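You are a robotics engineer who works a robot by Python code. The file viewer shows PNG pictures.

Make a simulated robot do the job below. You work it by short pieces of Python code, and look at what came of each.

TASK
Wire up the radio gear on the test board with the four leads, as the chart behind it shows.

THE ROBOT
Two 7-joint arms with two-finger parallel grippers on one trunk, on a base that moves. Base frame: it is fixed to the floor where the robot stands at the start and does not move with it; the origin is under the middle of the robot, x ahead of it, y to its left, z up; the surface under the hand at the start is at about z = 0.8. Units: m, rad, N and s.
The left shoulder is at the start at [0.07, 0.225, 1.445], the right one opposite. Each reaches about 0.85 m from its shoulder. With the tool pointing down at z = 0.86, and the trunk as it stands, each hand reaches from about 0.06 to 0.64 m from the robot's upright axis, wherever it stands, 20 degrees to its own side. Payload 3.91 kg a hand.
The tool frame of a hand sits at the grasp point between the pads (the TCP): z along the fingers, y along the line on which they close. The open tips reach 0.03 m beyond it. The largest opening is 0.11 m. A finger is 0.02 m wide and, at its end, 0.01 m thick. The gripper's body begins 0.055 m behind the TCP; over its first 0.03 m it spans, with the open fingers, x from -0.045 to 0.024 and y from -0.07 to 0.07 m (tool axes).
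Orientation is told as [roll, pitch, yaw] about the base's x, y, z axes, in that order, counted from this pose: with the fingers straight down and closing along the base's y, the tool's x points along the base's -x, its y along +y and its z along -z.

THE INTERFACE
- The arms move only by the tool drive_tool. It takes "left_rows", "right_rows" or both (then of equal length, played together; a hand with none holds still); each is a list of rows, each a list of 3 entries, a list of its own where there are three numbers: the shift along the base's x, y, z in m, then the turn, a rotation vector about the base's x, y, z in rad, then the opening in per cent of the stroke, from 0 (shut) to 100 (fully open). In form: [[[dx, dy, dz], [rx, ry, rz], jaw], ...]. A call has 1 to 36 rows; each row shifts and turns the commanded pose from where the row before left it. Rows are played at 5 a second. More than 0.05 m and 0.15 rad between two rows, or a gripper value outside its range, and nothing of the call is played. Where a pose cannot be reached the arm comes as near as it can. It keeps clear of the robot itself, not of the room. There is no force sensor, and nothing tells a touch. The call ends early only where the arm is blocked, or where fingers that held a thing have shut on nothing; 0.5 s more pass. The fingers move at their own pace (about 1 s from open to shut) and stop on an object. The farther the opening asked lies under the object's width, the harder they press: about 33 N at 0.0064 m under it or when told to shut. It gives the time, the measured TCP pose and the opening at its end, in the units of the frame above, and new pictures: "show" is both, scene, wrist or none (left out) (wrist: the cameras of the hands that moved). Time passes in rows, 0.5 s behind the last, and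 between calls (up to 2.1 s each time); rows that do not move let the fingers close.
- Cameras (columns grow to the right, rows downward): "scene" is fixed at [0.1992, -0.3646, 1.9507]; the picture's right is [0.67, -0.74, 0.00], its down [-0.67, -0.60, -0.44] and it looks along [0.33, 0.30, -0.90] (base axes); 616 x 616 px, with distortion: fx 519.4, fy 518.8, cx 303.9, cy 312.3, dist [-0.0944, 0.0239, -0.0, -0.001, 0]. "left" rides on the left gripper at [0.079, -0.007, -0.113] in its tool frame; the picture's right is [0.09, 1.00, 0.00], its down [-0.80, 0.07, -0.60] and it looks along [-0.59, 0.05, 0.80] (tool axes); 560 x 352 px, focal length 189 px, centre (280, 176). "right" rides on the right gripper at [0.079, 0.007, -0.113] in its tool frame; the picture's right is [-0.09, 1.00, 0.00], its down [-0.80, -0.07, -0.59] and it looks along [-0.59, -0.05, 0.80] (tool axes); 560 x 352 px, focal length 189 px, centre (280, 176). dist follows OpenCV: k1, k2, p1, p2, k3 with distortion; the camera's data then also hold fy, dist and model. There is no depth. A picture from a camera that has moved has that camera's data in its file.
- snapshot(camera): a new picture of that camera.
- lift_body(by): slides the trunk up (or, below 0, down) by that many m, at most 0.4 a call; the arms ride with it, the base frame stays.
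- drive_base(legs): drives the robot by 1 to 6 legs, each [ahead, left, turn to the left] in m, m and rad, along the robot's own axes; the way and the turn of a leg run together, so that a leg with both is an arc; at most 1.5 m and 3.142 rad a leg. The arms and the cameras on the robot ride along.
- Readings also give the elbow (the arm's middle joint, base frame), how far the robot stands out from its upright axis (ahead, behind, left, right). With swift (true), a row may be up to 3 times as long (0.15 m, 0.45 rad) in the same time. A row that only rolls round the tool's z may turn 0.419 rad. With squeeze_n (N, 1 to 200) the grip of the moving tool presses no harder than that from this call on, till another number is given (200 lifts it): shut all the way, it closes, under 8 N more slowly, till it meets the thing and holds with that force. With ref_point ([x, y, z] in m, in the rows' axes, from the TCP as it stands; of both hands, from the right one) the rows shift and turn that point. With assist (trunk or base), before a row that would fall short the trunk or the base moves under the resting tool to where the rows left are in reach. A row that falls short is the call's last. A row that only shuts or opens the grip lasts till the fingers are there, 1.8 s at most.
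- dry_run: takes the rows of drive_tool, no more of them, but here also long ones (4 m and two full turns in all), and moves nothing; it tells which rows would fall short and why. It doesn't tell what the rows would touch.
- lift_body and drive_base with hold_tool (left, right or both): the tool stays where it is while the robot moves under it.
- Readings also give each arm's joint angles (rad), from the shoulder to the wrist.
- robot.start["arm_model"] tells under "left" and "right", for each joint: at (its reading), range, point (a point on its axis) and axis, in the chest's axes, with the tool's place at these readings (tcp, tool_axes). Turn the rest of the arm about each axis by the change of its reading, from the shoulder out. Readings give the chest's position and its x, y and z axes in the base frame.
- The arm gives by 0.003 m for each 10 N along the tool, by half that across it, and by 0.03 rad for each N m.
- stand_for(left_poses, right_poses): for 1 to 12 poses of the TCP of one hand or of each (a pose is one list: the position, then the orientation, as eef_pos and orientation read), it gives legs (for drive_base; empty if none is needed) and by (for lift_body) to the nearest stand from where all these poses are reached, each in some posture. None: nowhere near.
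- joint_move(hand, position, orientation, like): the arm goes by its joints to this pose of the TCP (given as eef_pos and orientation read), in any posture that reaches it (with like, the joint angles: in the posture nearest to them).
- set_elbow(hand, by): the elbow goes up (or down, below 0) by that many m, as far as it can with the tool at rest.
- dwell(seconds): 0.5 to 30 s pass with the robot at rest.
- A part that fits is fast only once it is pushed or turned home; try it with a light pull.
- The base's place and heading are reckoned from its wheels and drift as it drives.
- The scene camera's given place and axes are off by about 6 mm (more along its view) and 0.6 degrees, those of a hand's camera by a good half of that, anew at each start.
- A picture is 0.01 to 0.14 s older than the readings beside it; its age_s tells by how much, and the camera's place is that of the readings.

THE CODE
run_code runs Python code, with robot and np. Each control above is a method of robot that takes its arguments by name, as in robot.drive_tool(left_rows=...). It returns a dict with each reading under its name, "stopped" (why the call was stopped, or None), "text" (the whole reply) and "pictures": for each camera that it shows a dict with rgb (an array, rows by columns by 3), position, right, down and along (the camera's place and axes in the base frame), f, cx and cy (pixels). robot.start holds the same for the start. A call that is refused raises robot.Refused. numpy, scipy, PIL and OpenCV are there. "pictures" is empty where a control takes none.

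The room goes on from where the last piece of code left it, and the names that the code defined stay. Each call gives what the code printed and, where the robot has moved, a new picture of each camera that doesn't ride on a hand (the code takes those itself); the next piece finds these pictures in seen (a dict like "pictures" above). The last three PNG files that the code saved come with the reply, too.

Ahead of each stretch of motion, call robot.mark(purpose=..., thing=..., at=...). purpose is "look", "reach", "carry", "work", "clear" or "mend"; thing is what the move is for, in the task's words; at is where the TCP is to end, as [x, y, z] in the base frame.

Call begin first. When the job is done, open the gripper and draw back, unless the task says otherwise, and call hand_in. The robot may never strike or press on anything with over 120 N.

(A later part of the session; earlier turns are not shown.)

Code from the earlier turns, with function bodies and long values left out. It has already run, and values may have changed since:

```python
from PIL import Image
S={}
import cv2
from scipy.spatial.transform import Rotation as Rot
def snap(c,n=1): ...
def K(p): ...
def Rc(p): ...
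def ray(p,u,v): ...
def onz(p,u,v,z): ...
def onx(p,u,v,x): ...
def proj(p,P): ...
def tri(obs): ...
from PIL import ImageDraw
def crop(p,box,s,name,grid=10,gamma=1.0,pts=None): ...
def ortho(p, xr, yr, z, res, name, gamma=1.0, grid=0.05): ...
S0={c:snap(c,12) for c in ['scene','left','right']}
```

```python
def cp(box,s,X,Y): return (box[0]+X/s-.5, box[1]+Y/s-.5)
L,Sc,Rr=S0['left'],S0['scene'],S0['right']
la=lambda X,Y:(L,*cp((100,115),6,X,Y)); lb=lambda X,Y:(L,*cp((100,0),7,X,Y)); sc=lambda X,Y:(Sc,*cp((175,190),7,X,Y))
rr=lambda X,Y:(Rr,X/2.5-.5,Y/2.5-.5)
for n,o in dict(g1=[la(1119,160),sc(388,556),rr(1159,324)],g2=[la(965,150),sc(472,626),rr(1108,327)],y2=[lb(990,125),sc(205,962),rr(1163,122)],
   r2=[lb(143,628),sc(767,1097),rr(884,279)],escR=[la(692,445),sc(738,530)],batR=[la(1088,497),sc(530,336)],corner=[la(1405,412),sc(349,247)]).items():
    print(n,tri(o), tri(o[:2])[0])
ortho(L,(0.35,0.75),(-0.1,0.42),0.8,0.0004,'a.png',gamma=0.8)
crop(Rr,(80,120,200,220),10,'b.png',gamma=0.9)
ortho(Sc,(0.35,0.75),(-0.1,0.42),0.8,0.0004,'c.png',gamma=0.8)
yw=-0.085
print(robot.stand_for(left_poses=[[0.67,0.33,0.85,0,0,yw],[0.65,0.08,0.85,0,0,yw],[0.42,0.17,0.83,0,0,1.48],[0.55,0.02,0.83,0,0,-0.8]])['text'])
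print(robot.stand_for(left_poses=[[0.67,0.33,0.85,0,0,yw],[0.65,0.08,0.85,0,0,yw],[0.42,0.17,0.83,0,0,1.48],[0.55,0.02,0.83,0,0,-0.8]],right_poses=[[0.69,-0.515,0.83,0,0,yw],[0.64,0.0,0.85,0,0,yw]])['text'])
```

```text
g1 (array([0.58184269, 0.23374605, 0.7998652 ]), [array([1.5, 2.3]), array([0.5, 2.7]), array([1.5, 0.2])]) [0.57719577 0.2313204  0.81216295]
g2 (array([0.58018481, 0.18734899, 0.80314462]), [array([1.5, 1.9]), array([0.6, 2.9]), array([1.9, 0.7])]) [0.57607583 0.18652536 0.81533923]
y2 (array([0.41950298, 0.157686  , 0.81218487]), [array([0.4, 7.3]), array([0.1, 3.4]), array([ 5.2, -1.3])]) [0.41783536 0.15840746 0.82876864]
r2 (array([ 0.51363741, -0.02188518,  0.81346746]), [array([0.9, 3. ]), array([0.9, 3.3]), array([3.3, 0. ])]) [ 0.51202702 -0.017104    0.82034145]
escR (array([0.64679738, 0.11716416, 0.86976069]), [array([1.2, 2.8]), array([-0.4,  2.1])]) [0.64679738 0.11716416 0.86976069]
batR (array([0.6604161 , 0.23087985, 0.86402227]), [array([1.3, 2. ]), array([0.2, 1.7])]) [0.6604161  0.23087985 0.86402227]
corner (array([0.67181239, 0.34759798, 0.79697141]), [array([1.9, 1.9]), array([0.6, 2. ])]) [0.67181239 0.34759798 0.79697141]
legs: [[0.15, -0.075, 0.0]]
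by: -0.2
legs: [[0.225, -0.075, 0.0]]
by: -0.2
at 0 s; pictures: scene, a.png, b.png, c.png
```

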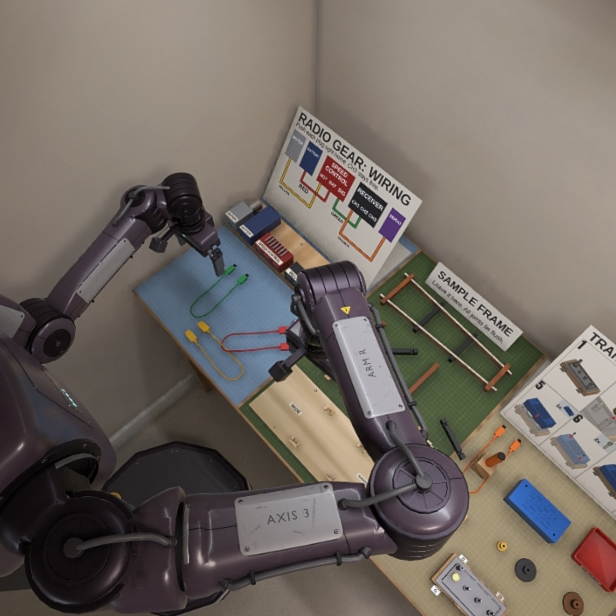

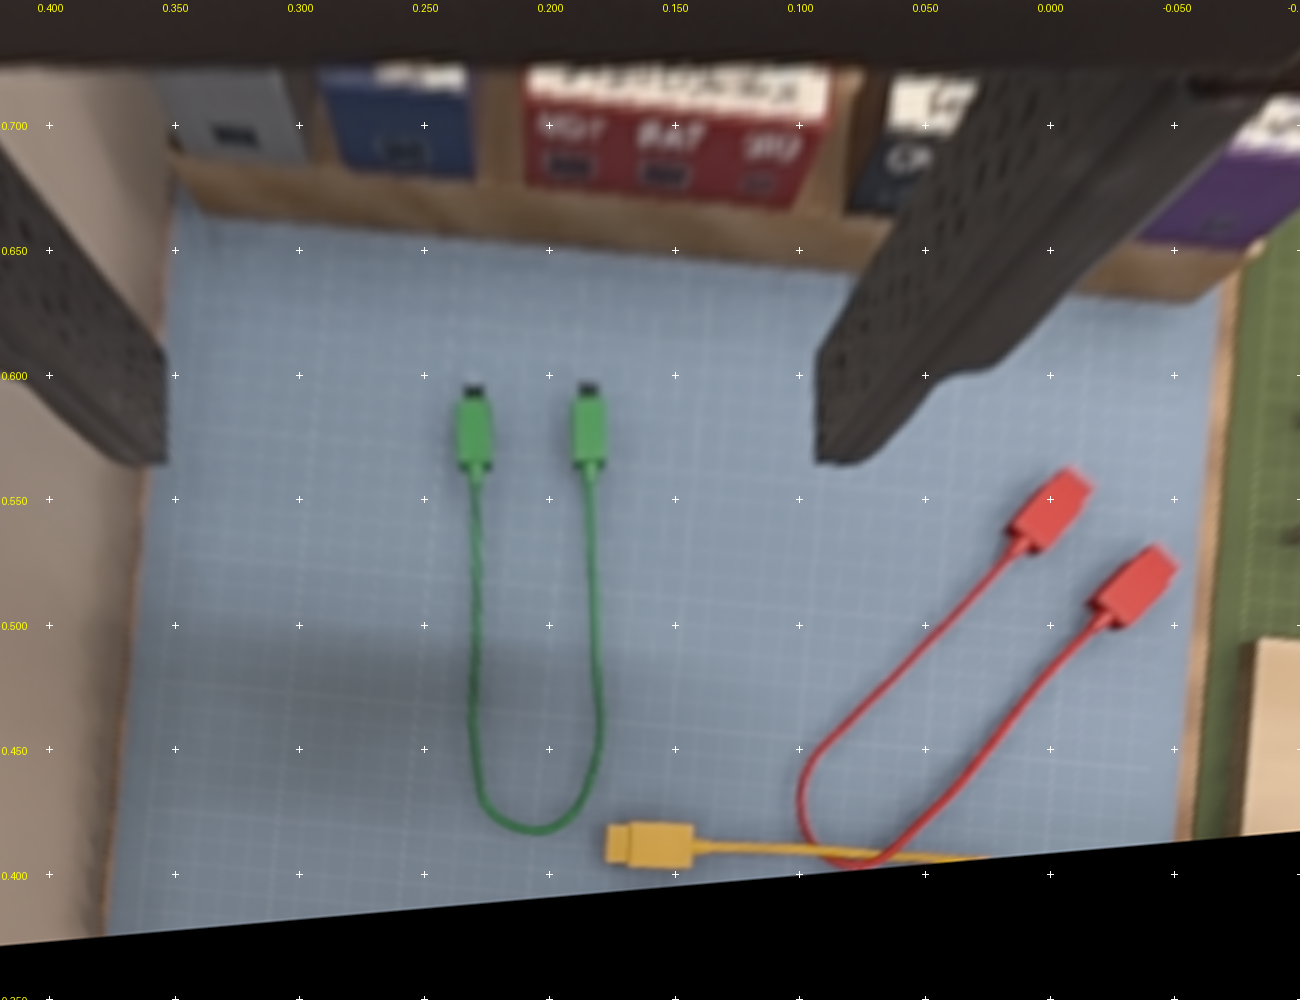

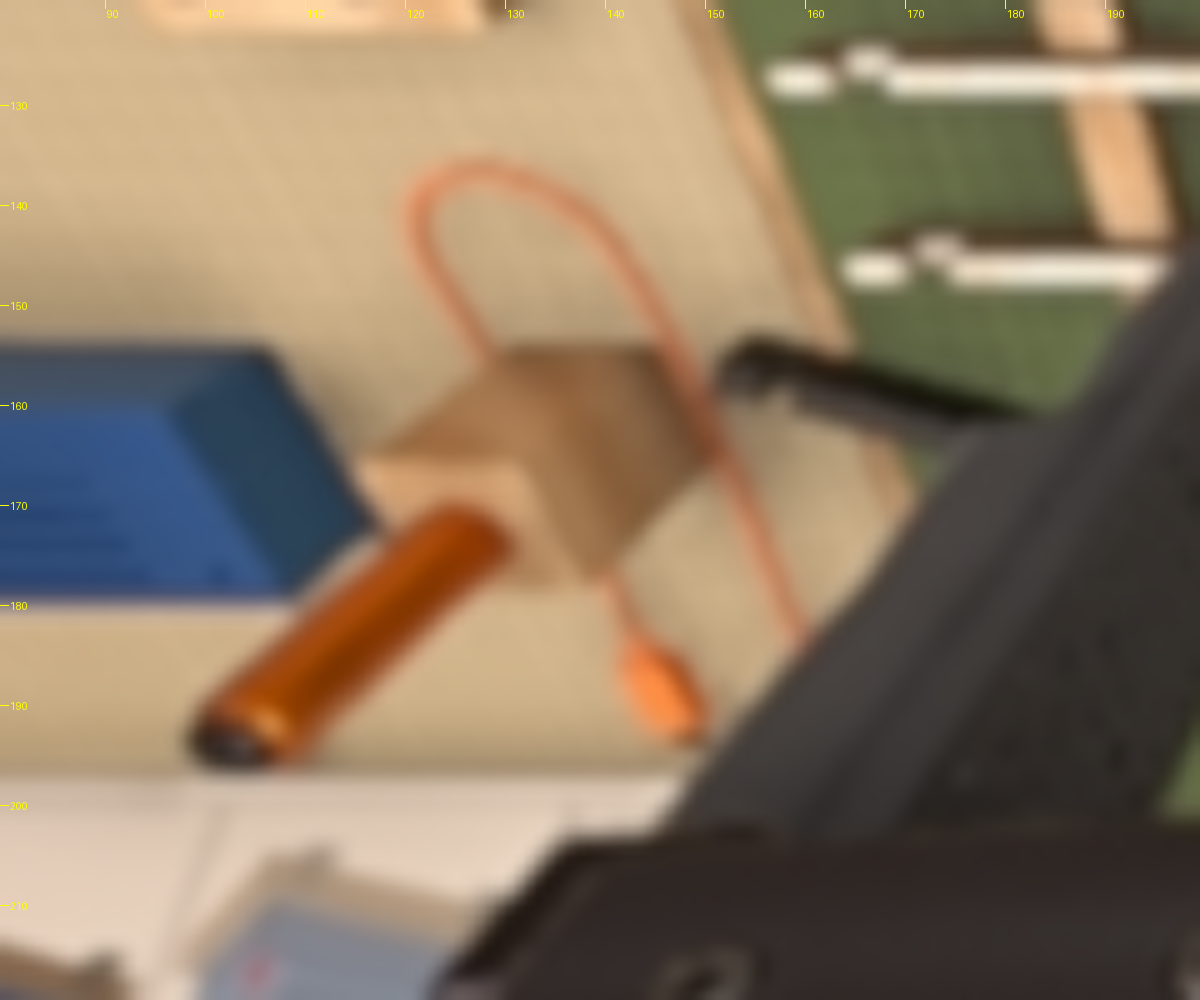

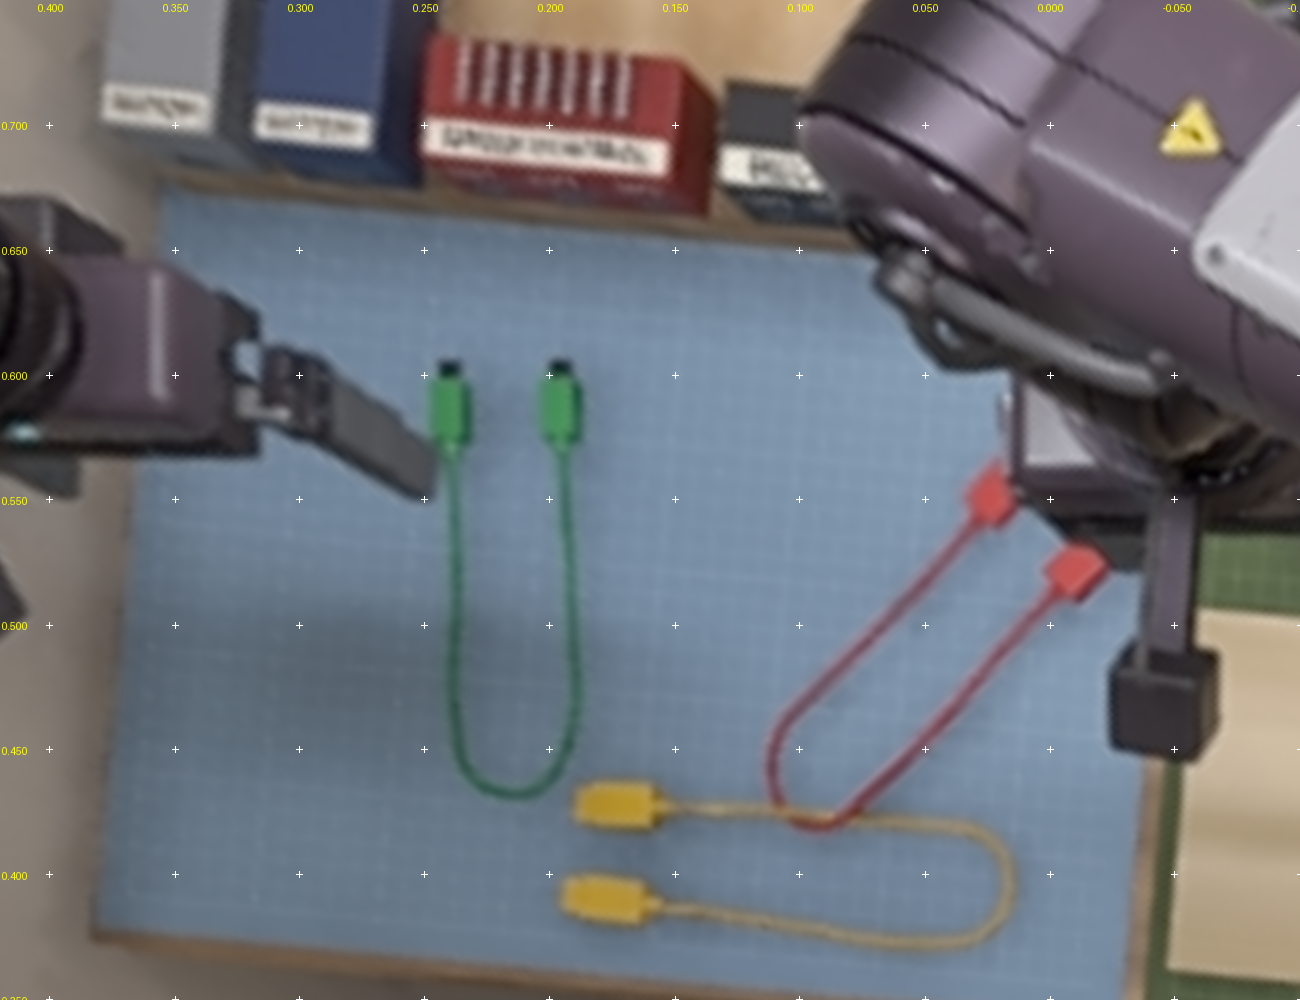

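```python
crop(Sc,(60,270,300,560),5,'a.png',gamma=0.6)
sb=lambda X,Y:(Sc,*cp((430,400),9,X,Y)); rb=lambda X,Y:(Rr,*cp((80,120),10,X,Y))
for n,o in dict(top=[sb(644,505),rb(235,745)],blockTopFR=[sb(541,680),rb(357,462)],blockTopFL=[sb(425,568),rb(520,460)],blockBotFL=[sb(360,598),rb(655,348)],o2=[sb(765,417),rb(662,685)],blueFL=[sb(660,893),rb(268,347)]).items():
    print(n,tri(o))
for u,v in [(193,378),(112,440),(197,388),(115,452)]: print(onz(Sc,u,v,0.0),onz(Sc,u,v,0.08))
print('corner line', [onz(Sc,315,100,z).round(3) for z in (0.8,0.9,1.0,1.1)], [onz(Sc,314,5,z).round(3) for z in (1.0,1.1,1.2,1.3)])
AM=robot.start['arm_model']
def fk(h,q,allp=False):
    m=AM[h]; R=np.eye(3); t=np.zeros(3); pts=[]
    for i in range(7):
        a=np.array(m['axis'][i]);a/=np.linalg.norm(a); p=np.array(m['point'][i])
        pts.append(R@p+t)
        Ri=Rot.from_rotvec(a*(q[i]-m['at'][i])).as_matrix()
        t=R@(p-Ri@p)+t; R=R@Ri
    P=R@np.array(m['tcp'])+t; T=R@np.array(m['tool_axes']).T
    return (P,T,np.array(pts)) if allp else (P,T)
R0=np.diag([-1.,1,-1])
def Rtool(rpy): return Rot.from_euler('xyz',rpy).as_matrix()@R0
from scipy.optimize import least_squares
def ik(h,P,rpy,chest,q0,hd=0):
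    Rz=Rot.from_euler('z',hd).as_matrix()
    Pt=Rz.T@(np.array(P)-chest); T=Rz.T@Rtool(rpy); rg=np.array(AM[h]['range'])
    def f(q):
        p,R=fk(h,q); return np.r_[(p-Pt)*10,Rot.from_matrix(R@T.T).as_rotvec()*2,0.01*(q-q0)]
    s=least_squares(f,np.clip(q0,rg[:,0]+.06,rg[:,1]-.06),bounds=(rg[:,0]+.05,rg[:,1]-.05))
    return s.x,np.linalg.norm(s.fun[:6])/10,(Rz@fk(h,s.x,True)[2].T).T+chest
for ch in [(0.12,-0.05,1.25),(0.156,-0.075,1.294),(0.156,-0.075,1.244),(0.18,-0.075,1.32)]:
    print(ch)
    for h,ps in [('left',[[0.58,0.2,0.83,0],[0.66,0.32,0.86,yw],[0.63,0.03,0.86,yw],[0.42,0.17,0.83,1.5],[0.55,0.02,0.83,-0.8]]),('right',[[0.69,-0.515,0.83,-0.2],[0.625,-0.04,0.86,yw]])]:
        for p in ps:
            q,e,pts=ik(h,p[:3],[0,0,p[3]],np.array(ch),np.array(AM[h]['at']))
            print('  ',h,p,q.round(2),round(e,4),pts[3].round(2))
```

```text
top (array([ 0.59153678, -0.52634488,  0.93793785]), [array([-0.8,  2. ]), array([1.4, 1.9])])
blockTopFR (array([ 0.5706265 , -0.54088325,  0.8677839 ]), [array([-0.7,  1.4]), array([0.9, 1.4])])
blockTopFL (array([ 0.57393513, -0.50629411,  0.86709501]), [array([-0.7,  1.6]), array([0.9, 1.6])])
blockBotFL (array([ 0.5740953 , -0.50453009,  0.81934925]), [array([-0.8,  1.6]), array([0.8, 1.5])])
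o2 (array([ 0.676076 , -0.5569567,  0.8174066]), [array([-0.7,  2.1]), array([1.1, 1.5])])
blueFL (array([ 0.56627178, -0.59844616,  0.81645294]), [array([-0.7,  1.2]), array([0.7, 1.2])])
[0.40510398 0.41094454 0.        ] [0.39665967 0.37913875 0.08      ]
[0.02622636 0.45814298 0.        ] [0.03332017 0.42440153 0.08      ]
[0.38745226 0.3688051  0.        ] [0.37973186 0.33872748 0.08      ]
[0.00487092 0.41438423 0.        ] [0.01284054 0.38243737 0.08      ]
corner line [array([1.201, 0.489, 0.8  ]), array([1.114, 0.414, 0.9  ]), array([1.027, 0.34 , 1.   ]), array([0.94 , 0.266, 1.1  ])] [array([1.339, 0.618, 1.   ]), array([1.219, 0.515, 1.1  ]), array([1.099, 0.411, 1.2  ]), array([0.979, 0.308, 1.3  ])]
(0.12, -0.05, 1.25)
   left [0.58, 0.2, 0.83, 0] [ 0.14 -0.14  0.31  1.7  -0.7  -1.85  0.39] 0.0 [0.24 0.14 0.96]
   left [0.66, 0.32, 0.86, -0.085] [ 0.49  0.06  0.5   1.31 -0.74 -1.83  0.17] 0.0 [0.34 0.2  0.99]
   left [0.63, 0.03, 0.86, -0.085] [ 0.32 -0.21 -0.09  1.47 -0.61 -1.87  0.65] 0.0 [0.3  0.11 0.98]
   left [0.42, 0.17, 0.83, 1.5] [-0.48 -0.07  0.05  2.23 -0.21 -1.75  1.63] 0.0 [0.06 0.16 0.98]
   left [0.55, 0.02, 0.83, -0.8] [ 0.08 -0.26 -0.07  1.66 -0.92 -1.88  0.2 ] 0.0 [0.23 0.1  0.96]
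   right [0.69, -0.515, 0.83, -0.2] [ 1.46  0.65 -2.21  0.68 -1.01  0.47  1.96] 0.0 [ 0.43 -0.44  1.21]
   right [0.625, -0.04, 0.86, -0.085] [ 1.42  0.06 -1.79  1.12 -1.3  -0.04  2.73] 0.0 [ 0.48 -0.27  1.2 ]
(0.156, -0.075, 1.294)
   left [0.58, 0.2, 0.83, 0] [ 0.02 -0.11  0.36  1.7  -0.76 -1.73  0.39] 0.0 [0.24 0.13 1.  ]
   left [0.66, 0.32, 0.86, -0.085] [ 0.37  0.09  0.55  1.32 -0.8  -1.74  0.16] 0.0 [0.35 0.19 1.02]
   left [0.63, 0.03, 0.86, -0.085] [ 0.18 -0.14 -0.08  1.55 -0.64 -1.78  0.65] 0.0 [0.29 0.11 1.01]
   left [0.42, 0.17, 0.83, 1.5] [-0.62 -0.08  0.12  2.2  -0.13 -1.57  1.48] 0.0 [0.06 0.13 1.04]
   left [0.55, 0.02, 0.83, -0.8] [-0.04 -0.15 -0.08  1.7  -0.98 -1.75  0.25] 0.0 [0.23 0.1  1.  ]
   right [0.69, -0.515, 0.83, -0.2] [ 1.36  0.77 -2.03  0.89 -0.99  0.24  2.  ] 0.0 [ 0.44 -0.5   1.24]
   right [0.625, -0.04, 0.86, -0.085] [ 1.32  0.02 -1.81  1.14 -1.25 -0.12  2.79] 0.0 [ 0.51 -0.28  1.22]
(0.156, -0.075, 1.244)
   left [0.58, 0.2, 0.83, 0] [ 0.06 -0.2   0.41  1.83 -0.72 -1.88  0.29] 0.0 [0.26 0.1  0.95]
   left [0.66, 0.32, 0.86, -0.085] [ 0.42  0.02  0.61  1.44 -0.75 -1.9   0.07] 0.0 [0.36 0.17 0.98]
   left [0.63, 0.03, 0.86, -0.085] [ 0.19 -0.23 -0.03  1.65 -0.65 -1.93  0.61] 0.0 [0.3  0.08 0.96]
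   left [0.42, 0.17, 0.83, 1.5] [-0.6  -0.17  0.18  2.33 -0.28 -1.72  1.53] 0.0 [0.07 0.1  0.99]
   left [0.55, 0.02, 0.83, -0.8] [-0.06 -0.28 -0.03  1.83 -0.93 -1.92  0.11] 0.0 [0.22 0.07 0.96]
   right [0.69, -0.515, 0.83, -0.2] [ 1.46  0.86 -1.98  1.02 -1.11  0.19  1.99] 0.0 [ 0.43 -0.51  1.21]
   right [0.625, -0.04, 0.86, -0.085] [ 1.41  0.05 -1.76  1.24 -1.33 -0.08  2.85] 0.0 [ 0.52 -0.29  1.19]
(0.18, -0.075, 1.32)
   left [0.58, 0.2, 0.83, 0] [-0.07 -0.08  0.34  1.71 -0.77 -1.64  0.42] 0.0 [0.24 0.13 1.02]
   left [0.66, 0.32, 0.86, -0.085] [ 0.29  0.09  0.56  1.35 -0.82 -1.68  0.18] 0.0 [0.35 0.19 1.04]
   left [0.63, 0.03, 0.86, -0.085] [ 0.1  -0.1  -0.12  1.58 -0.64 -1.72  0.68] 0.0 [0.29 0.12 1.03]
   left [0.42, 0.17, 0.83, 1.5] [-0.7  -0.07  0.09  2.17 -0.02 -1.46  1.41] 0.0 [0.07 0.13 1.08]
   left [0.55, 0.02, 0.83, -0.8] [-0.1  -0.05 -0.16  1.7  -0.97 -1.65  0.32] 0.0 [0.24 0.13 1.02]
   right [0.69, -0.515, 0.83, -0.2] [ 1.3   0.82 -2.02  0.97 -0.93  0.19  2.02] 0.0 [ 0.45 -0.51  1.26]
   right [0.625, -0.04, 0.86, -0.085] [ 1.26  0.03 -1.83  1.18 -1.21 -0.18  2.81] 0.0 [ 0.53 -0.29  1.23]
at 0 s; pictures: a.png
```

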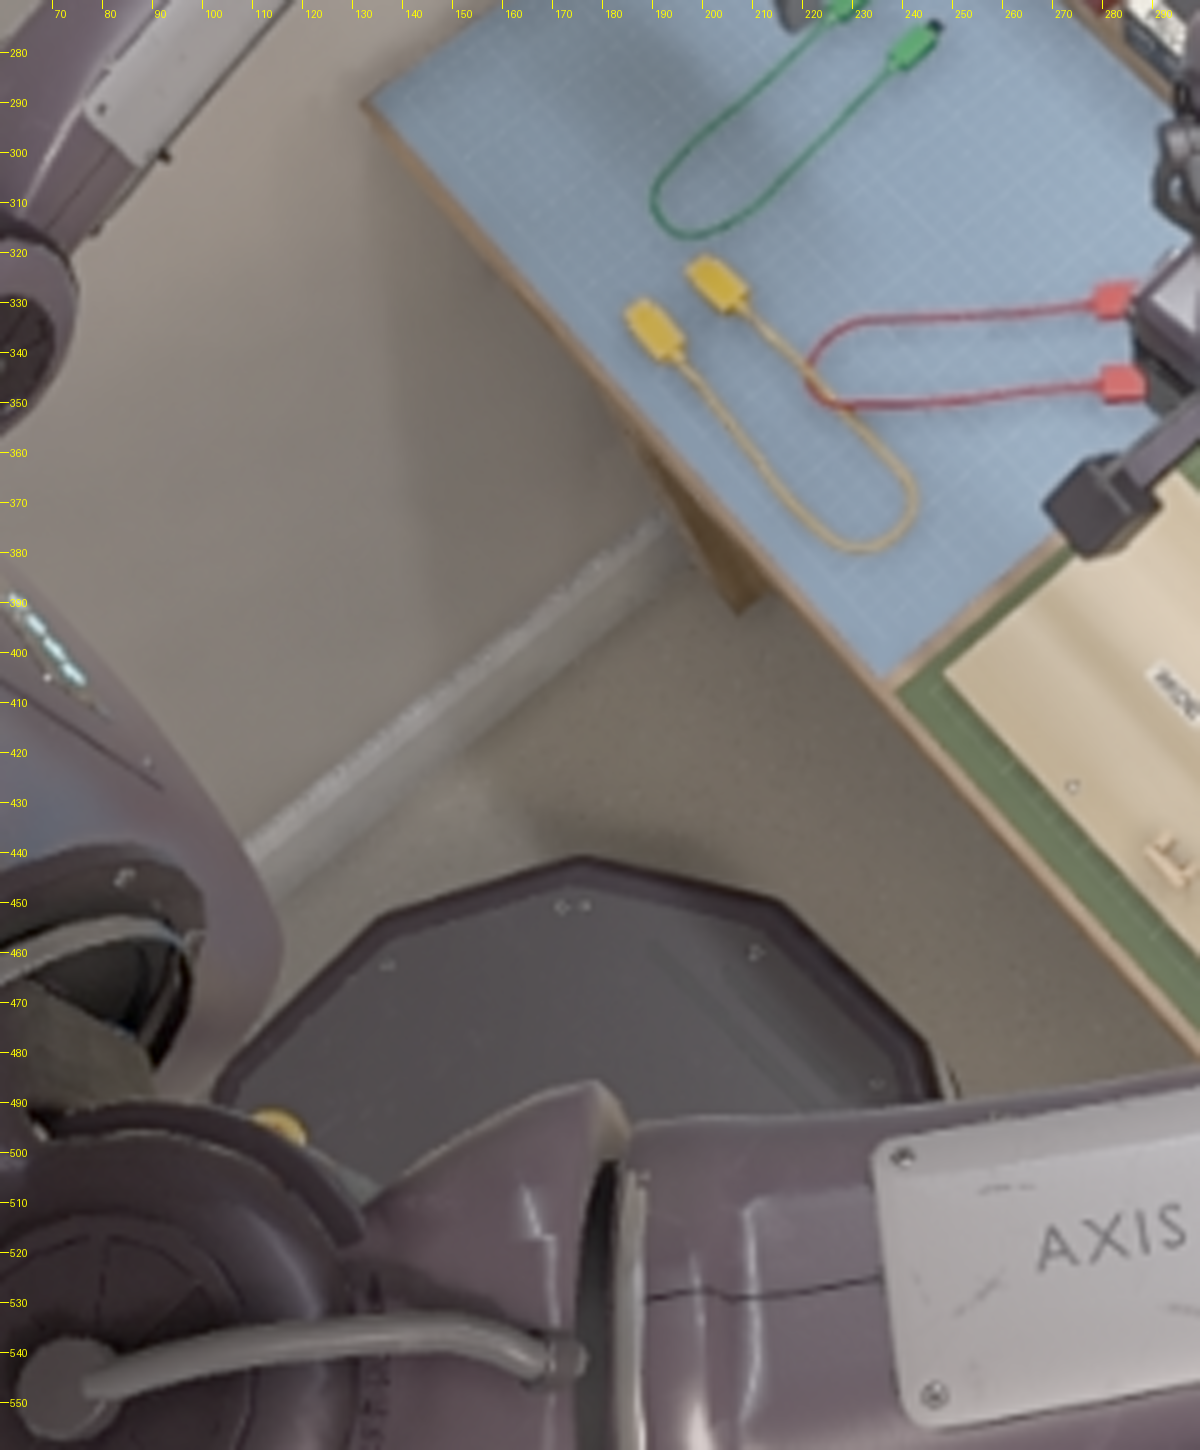

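```python
def rd(r,h): return np.array(r[h+'_eef_pos']),np.array(r[h+'_orientation']),r[h+'_width']
def snap(c,n=8):
    acc=None
    for i in range(n):
        r=robot.snapshot(camera=c); p=r['pictures'][c]
        acc=p['rgb'].astype(float) if acc is None else acc+p['rgb']
    p=dict(p); p['rgb']=np.clip(acc/n+.5,0,255).astype(np.uint8); p['rgbf']=acc/n; p['cam']=c
    if c!='scene':
        p['cx']-=.5;p['cy']-=.5
        rr_=r if c+'_eef_pos' in r else LAST
        p['tcp'],p['rpy'],p['w']=rd(rr_,c)
    return p
LAST=robot.start
print(robot.snapshot(camera='left').keys())
VL=[snap('left',16)]; VR=[snap('right',16)]; VS=[S0['scene']]
robot.mark(purpose='reach',thing='green lead plug',at=[0.575,0.185,0.832])
LAST=robot.drive_base(legs=[[0.16,-0.10,0.0]],hold_tool='left')
print(LAST['text'])
VL.append(snap('left',16)); VR.append(snap('right',16)); VS.append(snap('scene',8))
crop(VL[-1],(0,0,560,260),2.5,'a.png',grid=20); crop(VR[-1],(0,0,560,260),2.5,'b.png',grid=20)
```

```text
dict_keys(['stopped', 'text', 'taken', 'pictures'])
time_s: 1.2
left_eef_pos: [0.5048, 0.2142, 0.9986]
left_orientation: [0.001, 0.002, 0.001]
left_width: 0.1101
left_joint angles: [0.22, -0.077, 0.168, 1.508, -0.667, -1.751, 0.511]
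left_elbow: [0.1541, 0.2072, 1.155]
right_eef_pos: [0.4555, -0.1778, 1.0962]
right_orientation: [0.0, 0.002, 0.001]
right_width: 0.1101
right_joint angles: [1.517, 0.742, -1.772, 1.792, -1.346, -0.093, 2.616]
right_elbow: [0.3042, -0.4148, 1.4284]
trunk travel left (down, up): [-0.94, 0.0]
robot x, y, heading: [-0.0014, 0.0003, 0.002]
stands out: [0.556, 0.265, 0.302, 0.485]
chest position: [0.006, -0.0007, 1.4441]
chest axes: [[1.0, 0.0, -0.004], [0.0, 1.0, 0.0005], [0.004, -0.0005, 1.0]]
cut short: leg 1
at 1 s; pictures: scene, a.png, b.png
```

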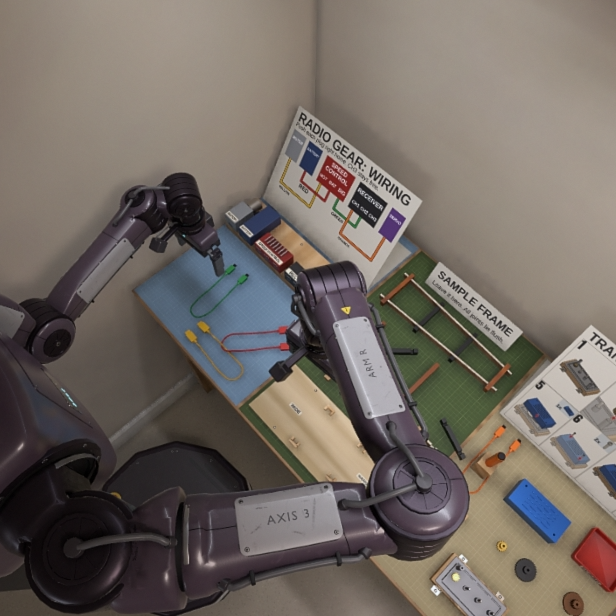

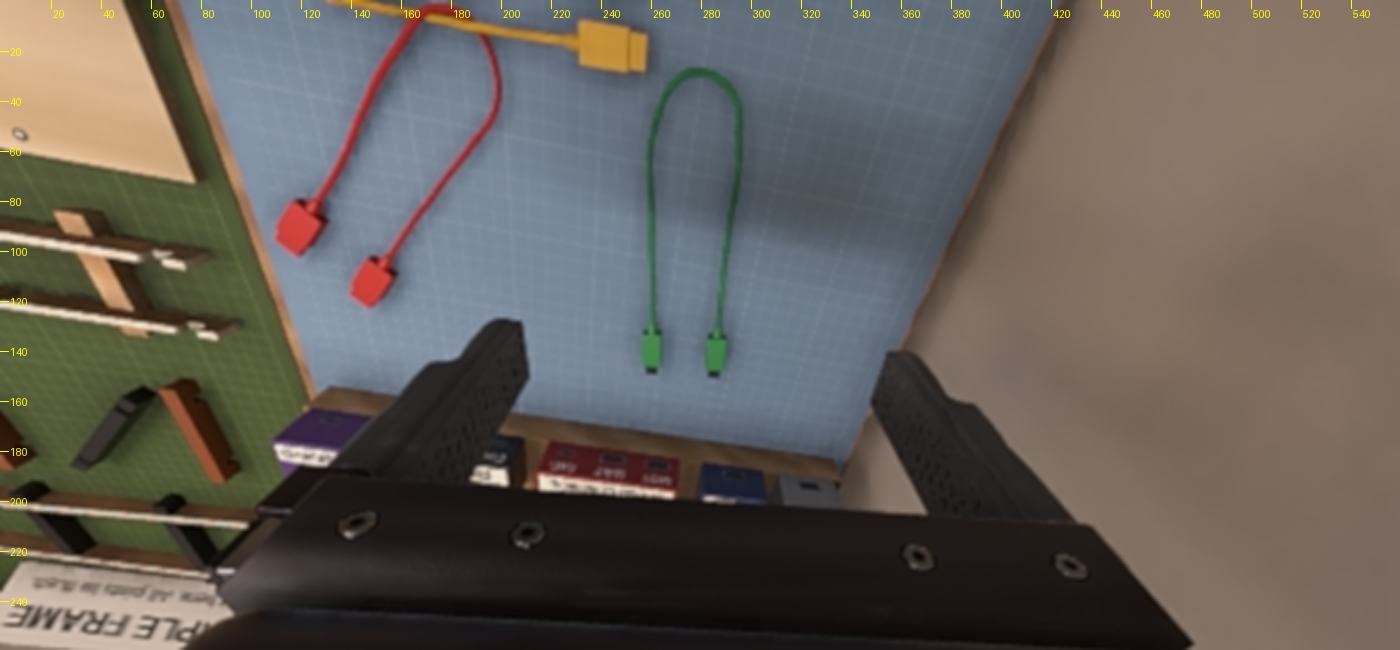

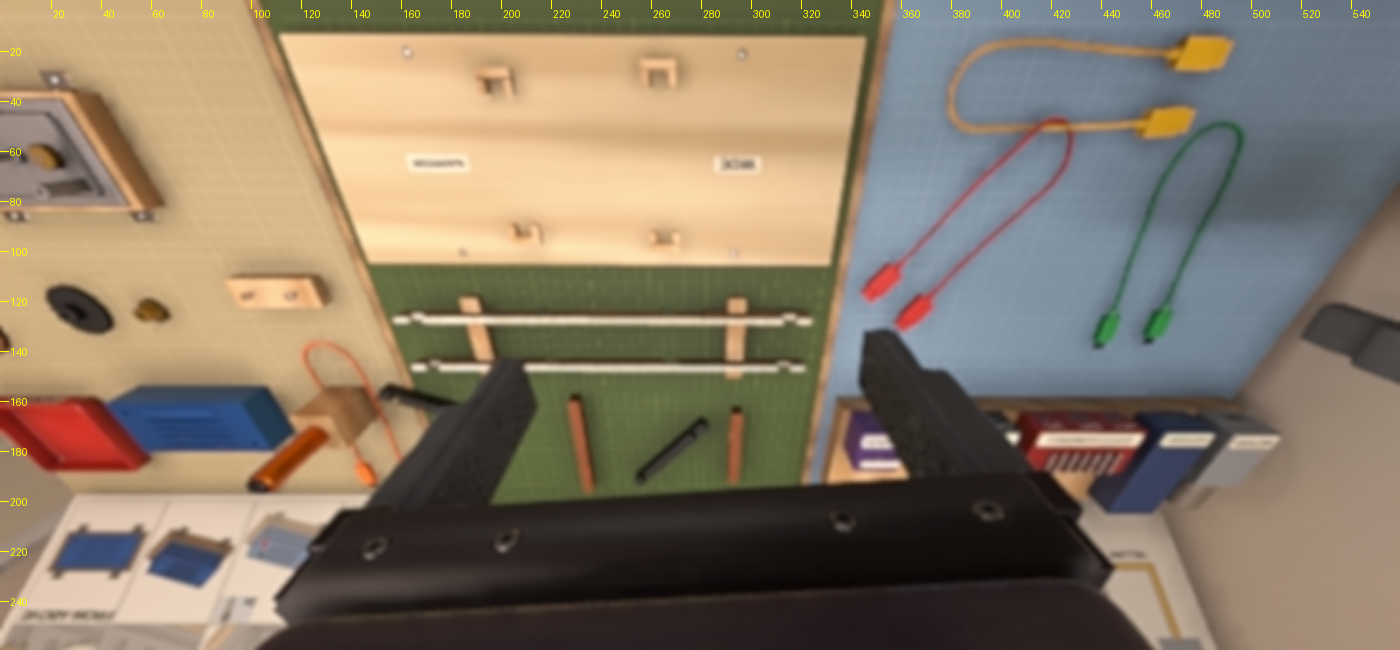

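```python
print(LAST['stopped'], [k for k in LAST.keys()])
print(robot.snapshot(camera='left')['text'])
for d in ([-0.05,0.03,0],[-0.16,0.10,0],[-0.09,0.07,0],[0.07,-0.03,-0.165]):
    print(d, robot.dry_run(left_rows=[[d,[0,0,0],100]])['text'])
```

```text
None ['stopped', 'text', 'time_s', 'left_eef_pos', 'left_orientation', 'left_width', 'left_joint angles', 'left_elbow', 'right_eef_pos', 'right_orientation', 'right_width', 'right_joint angles', 'right_elbow', 'trunk travel left (down, up)', 'robot x, y, heading', 'stands out', 'chest position', 'chest axes', 'cut short', 'pictures']
taken
[-0.05, 0.03, 0] left hand would fall short: row 1 (row 1: the arm would meet the robot's body; short by 0.036 m and 0.0 rad; another posture of the arm reaches the last pose; with assist the robot looks for a place from which the rows are in reach)
[-0.16, 0.1, 0] left hand would fall short: row 1 (row 1: the arm would meet the robot's body; short by 0.165 m and 0.0 rad; another posture of the arm reaches the last pose; with assist the robot looks for a place from which the rows are in reach)
[-0.09, 0.07, 0] left hand would fall short: row 1 (row 1: the arm would meet the robot's body; short by 0.093 m and 0.0 rad; another posture of the arm reaches the last pose; with assist the robot looks for a place from which the rows are in reach)
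[0.07, -0.03, -0.165] every row is in reach
at 1 s; pictures: scene
```

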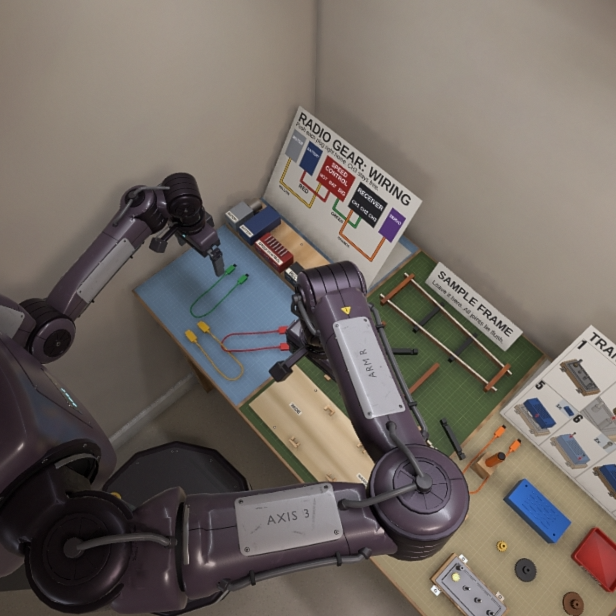

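```python
robot.mark(purpose='reach',thing='green lead plug',at=[0.575,0.185,0.832])
LAST=robot.drive_base(legs=[[0.15,-0.14,0.0]])
print(LAST['text'])
VL.append(snap('left',16)); VR.append(snap('right',16)); VS.append(snap('scene',8))
crop(VL[-1],(0,0,560,352),2.5,'a.png',grid=20); crop(VR[-1],(0,0,560,260),2.5,'b.png',grid=20)
```

```text
time_s: 2.7
left_eef_pos: [0.6595, 0.0705, 0.9979]
left_orientation: [0.006, 0.005, 0.001]
left_width: 0.1101
left_joint angles: [0.213, -0.079, 0.175, 1.52, -0.67, -1.752, 0.508]
left_elbow: [0.3069, 0.0616, 1.159]
right_eef_pos: [0.6103, -0.32, 1.095]
right_orientation: [0.005, 0.005, 0.001]
right_width: 0.1101
right_joint angles: [1.518, 0.742, -1.77, 1.805, -1.349, -0.094, 2.627]
right_elbow: [0.4558, -0.5524, 1.4306]
trunk travel left (down, up): [-0.94, 0.0]
robot x, y, heading: [0.1535, -0.1399, 0.002]
stands out: [0.559, 0.265, 0.298, 0.491]
chest position: [0.166, -0.1471, 1.4431]
chest axes: [[1.0, -0.0003, -0.0086], [0.0003, 1.0, 0.0047], [0.0086, -0.0047, 1.0]]
at 3 s; pictures: scene, a.png, b.png
```

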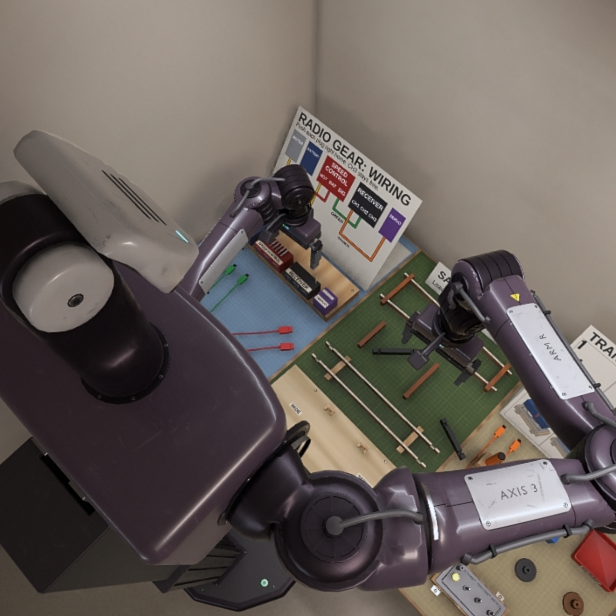

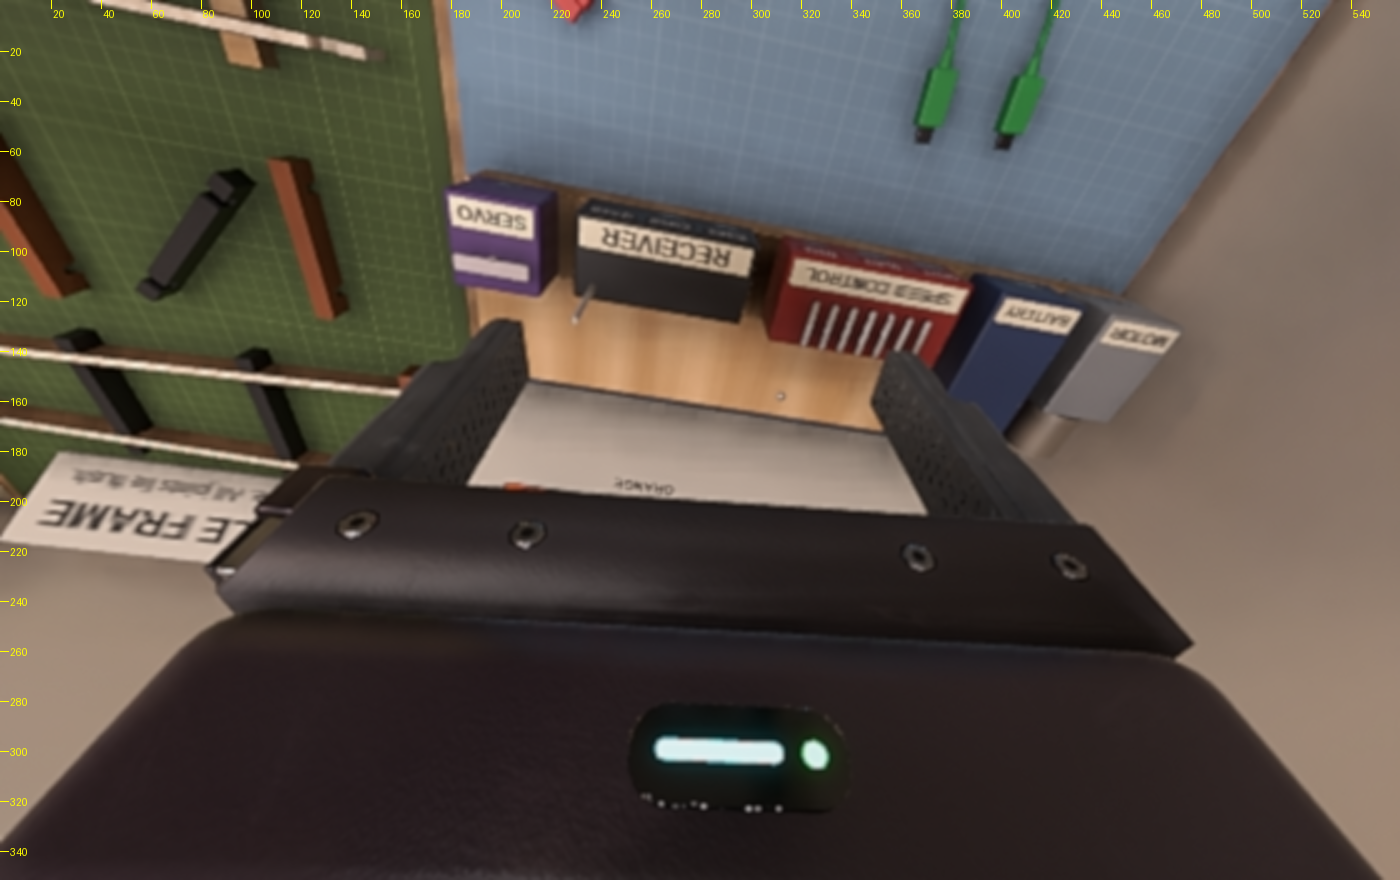

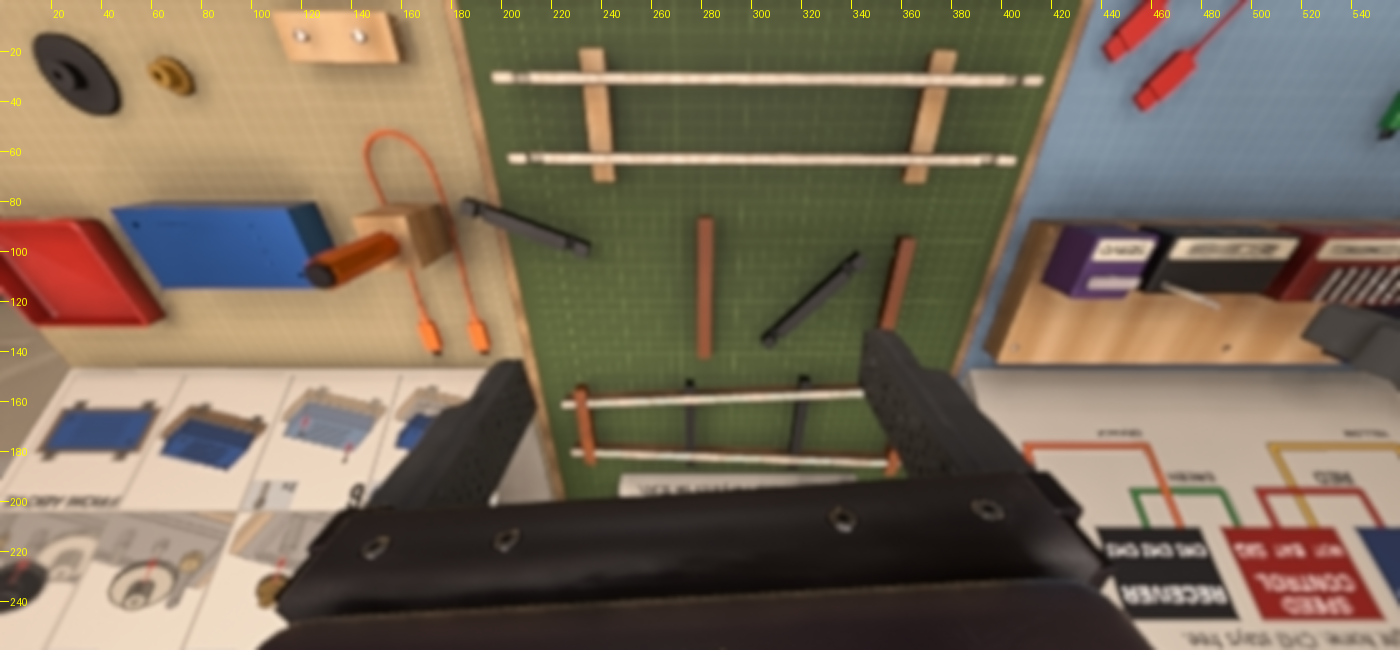

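```python
for V in (VL,VR):
    for p in V:
        Rt=Rtool(p['rpy']); print(p['position'],(Rt.T@(p['position']-p['tcp'])).round(4),(Rt.T@Rc(p)).T.round(4).tolist())
def ik2(h,P,rpy,chest,q0,q2):
    Pt=(np.array(P)-chest); T=Rtool(rpy); rg=np.array(AM[h]['range'])
    def f(q):
        p,R=fk(h,q); return np.r_[(p-Pt)*10,Rot.from_matrix(R@T.T).as_rotvec()*2,0.001*(q-q0),0.05*(q[1]-q2)]
    s=least_squares(f,np.clip(q0,rg[:,0]+.06,rg[:,1]-.06),bounds=(rg[:,0]+.05,rg[:,1]-.05))
    return s.x,np.linalg.norm(s.fun[:6])/10,fk(h,s.x,True)[2]+chest
q0=np.array(LAST['left_joint angles'])
for q2 in (0.3,0.45,0.6):
    print('q2',q2)
    q,e,pts=ik2('left',[0.53,0.185,1.0],[0,0,0],np.array([0.161,-0.141,1.444]),q0,q2); print('  first',q.round(2),round(e,4),pts[3].round(2),pts[4].round(3))
    for p in [[0.575,0.185,0.83,0],[0.655,0.313,0.86,yw],[0.625,0.03,0.86,yw],[0.385,0.165,0.83,1.45],[0.55,0.0,0.83,-0.8],[0.45,0.1,0.83,-0.8]]:
        q,e,pts=ik2('left',p[:3],[0,0,p[3]],np.array([0.161,-0.141,1.344]),q0,q2)
        print('  ',p,q.round(2),round(e,4),pts[3].round(2),pts[4].round(3))
print(robot.dry_run(left_rows=[[[-0.12,0.115,-0.05],[0,0,0],100],[[0.035,0,-0.115],[0,0,0],100]])['text'])
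```

```text
[0.4271 0.2063 1.1122] [ 0.0783 -0.0077 -0.1135] [[0.0869, 0.9962, -0.0004], [-0.8011, 0.0695, -0.5945], [-0.5922, 0.052, 0.8041]]
[0.4268 0.2063 1.1123] [ 0.0782 -0.0077 -0.1136] [[0.087, 0.9962, -0.0002], [-0.8018, 0.0699, -0.5935], [-0.5913, 0.0518, 0.8048]]
[0.5825 0.062  1.1124] [ 0.0776 -0.0077 -0.1142] [[0.086, 0.9963, 0.0017], [-0.8015, 0.0703, -0.5939], [-0.5919, 0.0497, 0.8045]]
[ 0.3755 -0.1684  1.2083] [ 0.0803  0.009  -0.1121] [[-0.0894, 0.996, -0.0006], [-0.8003, -0.0723, -0.5953], [-0.5929, -0.0529, 0.8035]]
[ 0.3756 -0.1689  1.2087] [ 0.0801  0.009  -0.1123] [[-0.0895, 0.996, -0.001], [-0.8008, -0.0726, -0.5945], [-0.5922, -0.0525, 0.8041]]
[ 0.5322 -0.3141  1.2081] [ 0.0787  0.0065 -0.1127] [[-0.0899, 0.9959, 0.0006], [-0.8011, -0.0719, -0.5943], [-0.5918, -0.0538, 0.8043]]
q2 0.3
  first [-0.12  0.3  -0.11  1.84  1.2  -1.87 -1.03] 0.0 [0.21 0.17 1.16] [0.493 0.124 1.168]
   [0.575, 0.185, 0.83, 0] [ 0.1   0.16  0.37  1.4  -1.42 -1.46  1.03] 0.0001 [0.27 0.14 1.05] [0.536 0.249 1.028]
   [0.655, 0.313, 0.86, -0.085] [ 0.38  0.3   0.5   1.05 -0.93 -1.5   0.27] 0.0 [0.35 0.18 1.09] [0.585 0.339 1.055]
   [0.625, 0.03, 0.86, -0.085] [ 0.12  0.01 -0.29  1.51  0.69 -1.64 -0.49] 0.0 [0.28 0.08 1.05] [5.560e-01 1.000e-03 1.045e+00]
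   [0.385, 0.165, 0.83, 1.45] [-0.59  0.3   0.31  1.98 -1.34 -1.14  2.66] 0.0 [0.08 0.18 1.1 ] [0.361 0.229 1.051]
   [0.55, 0.0, 0.83, -0.8] [-0.14  0.04 -0.3   1.7   0.23 -1.56 -0.72] 0.0 [0.2  0.09 1.04] [0.475 0.006 1.021]
   [0.45, 0.1, 0.83, -0.8] [-0.34  0.06  0.24  1.86 -1.42 -1.44  0.4 ] 0.0002 [0.15 0.11 1.06] [0.423 0.169 1.03 ]
q2 0.45
  first [-0.07  0.4  -0.22  1.8   1.42 -1.94 -1.14] 0.0 [0.22 0.2  1.17] [0.501 0.122 1.163]
   [0.575, 0.185, 0.83, 0] [ 0.1   0.16  0.37  1.4  -1.42 -1.46  1.03] 0.0001 [0.27 0.14 1.05] [0.536 0.249 1.028]
   [0.655, 0.313, 0.86, -0.085] [ 0.44  0.45  0.31  0.91 -1.25 -1.32  0.66] 0.0 [0.36 0.22 1.11] [0.602 0.362 1.069]
   [0.625, 0.03, 0.86, -0.085] [ 0.12  0.01 -0.29  1.5   0.7  -1.64 -0.5 ] 0.0001 [0.28 0.08 1.05] [0.556 0.    1.045]
   [0.385, 0.165, 0.83, 1.45] [-0.61  0.45  0.22  1.99 -1.29 -1.06  2.78] 0.0 [0.09 0.22 1.11] [0.369 0.228 1.057]
   [0.55, 0.0, 0.83, -0.8] [-0.14  0.04 -0.3   1.7   0.24 -1.56 -0.73] 0.0001 [0.2  0.09 1.04] [0.475 0.005 1.021]
   [0.45, 0.1, 0.83, -0.8] [-0.34  0.06  0.24  1.86 -1.42 -1.44  0.41] 0.0003 [0.15 0.11 1.06] [0.423 0.169 1.03 ]
q2 0.6
  first [-0.07  0.4  -0.22  1.8   1.42 -1.94 -1.14] 0.0 [0.22 0.2  1.17] [0.501 0.122 1.163]
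   [0.575, 0.185, 0.83, 0] [ 0.1   0.16  0.37  1.4  -1.42 -1.46  1.03] 0.0002 [0.27 0.14 1.05] [0.536 0.249 1.028]
   [0.655, 0.313, 0.86, -0.085] [ 0.5   0.6  -0.    0.85 -1.35 -1.04  0.91] 0.0 [0.36 0.25 1.14] [0.62  0.367 1.088]
   [0.625, 0.03, 0.86, -0.085] [ 0.13  0.01 -0.3   1.5   0.71 -1.64 -0.5 ] 0.0001 [0.28 0.08 1.05] [ 0.557 -0.     1.045]
   [0.385, 0.165, 0.83, 1.45] [-0.61  0.6   0.12  2.   -1.24 -0.98  2.89] 0.0 [0.1  0.26 1.13] [0.377 0.227 1.062]
   [0.55, 0.0, 0.83, -0.8] [-0.14  0.04 -0.3   1.7   0.25 -1.56 -0.74] 0.0001 [0.2  0.09 1.04] [0.475 0.005 1.021]
   [0.45, 0.1, 0.83, -0.8] [-0.34  0.07  0.23  1.86 -1.42 -1.43  0.41] 0.0004 [0.15 0.11 1.06] [0.424 0.169 1.03 ]
every row is in reach
at 3 s; pictures: scene
```

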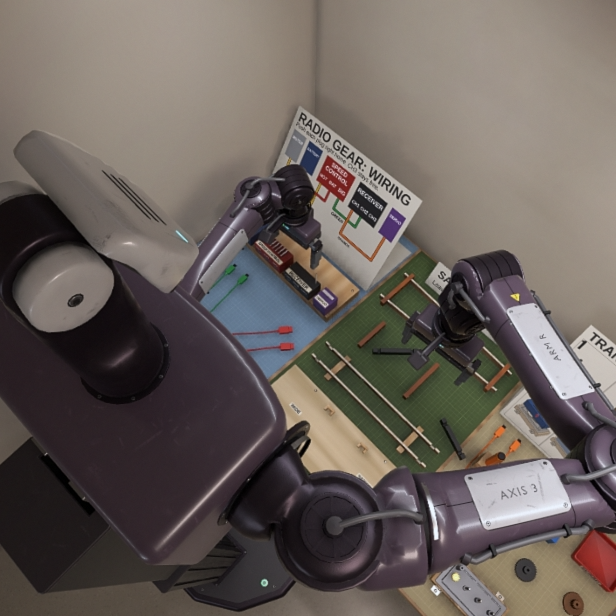

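```python
def dry(h,wps,start,dz=0):
    P,rpy=start; rows=[]; R=Rot.from_euler('xyz',rpy); P=np.array(P)
    for w in wps:
        P2=np.array(w[:3])+[0,0,dz]; R2=Rot.from_euler('xyz',w[3:6] if len(w)>4 else [0,0,w[3]])
        rows.append([(P2-P).tolist(),(R2*R.inv()).as_rotvec().tolist(),40]); P,R=P2,R2
    return robot.dry_run(**{h+'_rows':rows})['text']
tour=[[0.54,0.185,0.92,0],[0.575,0.185,0.832,0],[0.6,0.03,0.87,yw],[0.625,0.03,0.86,yw],[0.6,0.05,0.9,yw],[0.575,0.22,0.832,0],[0.635,0.125,0.86,yw],[0.6,0.1,0.9,yw],
 [0.545,0.005,0.832,-0.8],[0.61,0.25,0.87,yw],[0.645,0.25,0.86,yw],[0.6,0.2,0.9,yw],[0.48,0.05,0.832,-0.8],[0.635,0.16,0.86,yw],[0.6,0.16,0.9,yw],[0.43,0.16,0.88,1.5],[0.415,0.16,0.832,1.5],[0.64,0.195,0.86,yw],[0.6,0.16,0.9,yw],[0.40,0.165,0.832,1.45],[0.655,0.313,0.86,yw]]
st=(LAST['left_eef_pos'],LAST['left_orientation'])
for dz in (0,0.03,0.06,0.1): print(dz,dry('left',tour,st,dz))
st=(LAST['right_eef_pos'],LAST['right_orientation'])
tourR=[[0.68,-0.51,0.95,-0.2],[0.68,-0.51,0.832,-0.2],[0.66,-0.5,0.95,-0.2],[0.55,-0.52,1.1,-0.1],[0.58,-0.56,1.24,-0.1],[0.52,-0.5,1.24,-0.1],[0.55,-0.02,1.24,-0.1],[0.47,-0.02,1.0,-0.1],[0.58,-0.04,0.87,yw],[0.62,-0.04,0.86,yw],[0.625,0.06,0.86,yw]]
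for dz in (0,0.03,0.06,0.1): print(dz,dry('right',tourR,st,dz))
```

```text
0 every row is in reach
0.03 every row is in reach
0.06 left hand would fall short: row 1, 16, 17, 18, 20 (row 1: the arm would meet the robot's body; short by 0.135 m and 0.0 rad; another posture of the arm reaches the last pose; with assist the robot looks for a place from which the rows are in reach)
0.1 left hand would fall short: row 1, 2, 5, 6, 8, 9, 10, 12, 13, 14, 15, 16, 17, 20, 21 (row 1: the arm would meet the robot's body; short by 0.164 m and 0.0 rad; another posture of the arm reaches the last pose; with assist the robot looks for a place from which the rows are in reach)
0 right hand would fall short: row 6, 7, 8, 9, 10, 11 (row 6: joint 3, 5 at its end (1 is at the shoulder); short by 0.08 m and 0.0 rad; no clear posture reaches the last pose from here; it does with the base 0.071 m ahead and 0.071 to the left and the trunk moved by -0.15; with assist the robot looks for a place from which the rows are in reach)
0.03 right hand would fall short: row 5, 6, 7, 8, 9, 10, 11 (row 5: joint 3, 5 at its end (1 is at the shoulder); short by 0.033 m and 0.0 rad; no clear posture reaches the last pose from here; it does with the base 0.071 m ahead and 0.071 to the left and the trunk moved by -0.15; with assist the robot looks for a place from which the rows are in reach)
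0.06 right hand would fall short: row 5, 6, 7, 8, 9, 10, 11 (row 5: joint 3, 5 at its end (1 is at the shoulder); short by 0.068 m and 0.0 rad; no clear posture reaches the last pose from here; it does with the base 0.0 m ahead and 0.1 to the left and the trunk moved by -0.15; it does with the tool turned by [0.332, -0.401, 0.0] rad about the base axes; with assist the robot looks for a place from which the rows are in reach)
0.1 right hand would fall short: row 5, 6, 7, 8, 9, 10, 11 (row 5: joint 3, 5 at its end (1 is at the shoulder); short by 0.113 m and 0.0 rad; no clear posture reaches the last pose from here; it does with the base 0.071 m ahead and 0.071 to the left; it does with the tool turned by [0.332, -0.401, 0.0] rad about the base axes; with assist the robot looks for a place from which the rows are in reach)
at 3 s; pictures: scene
```

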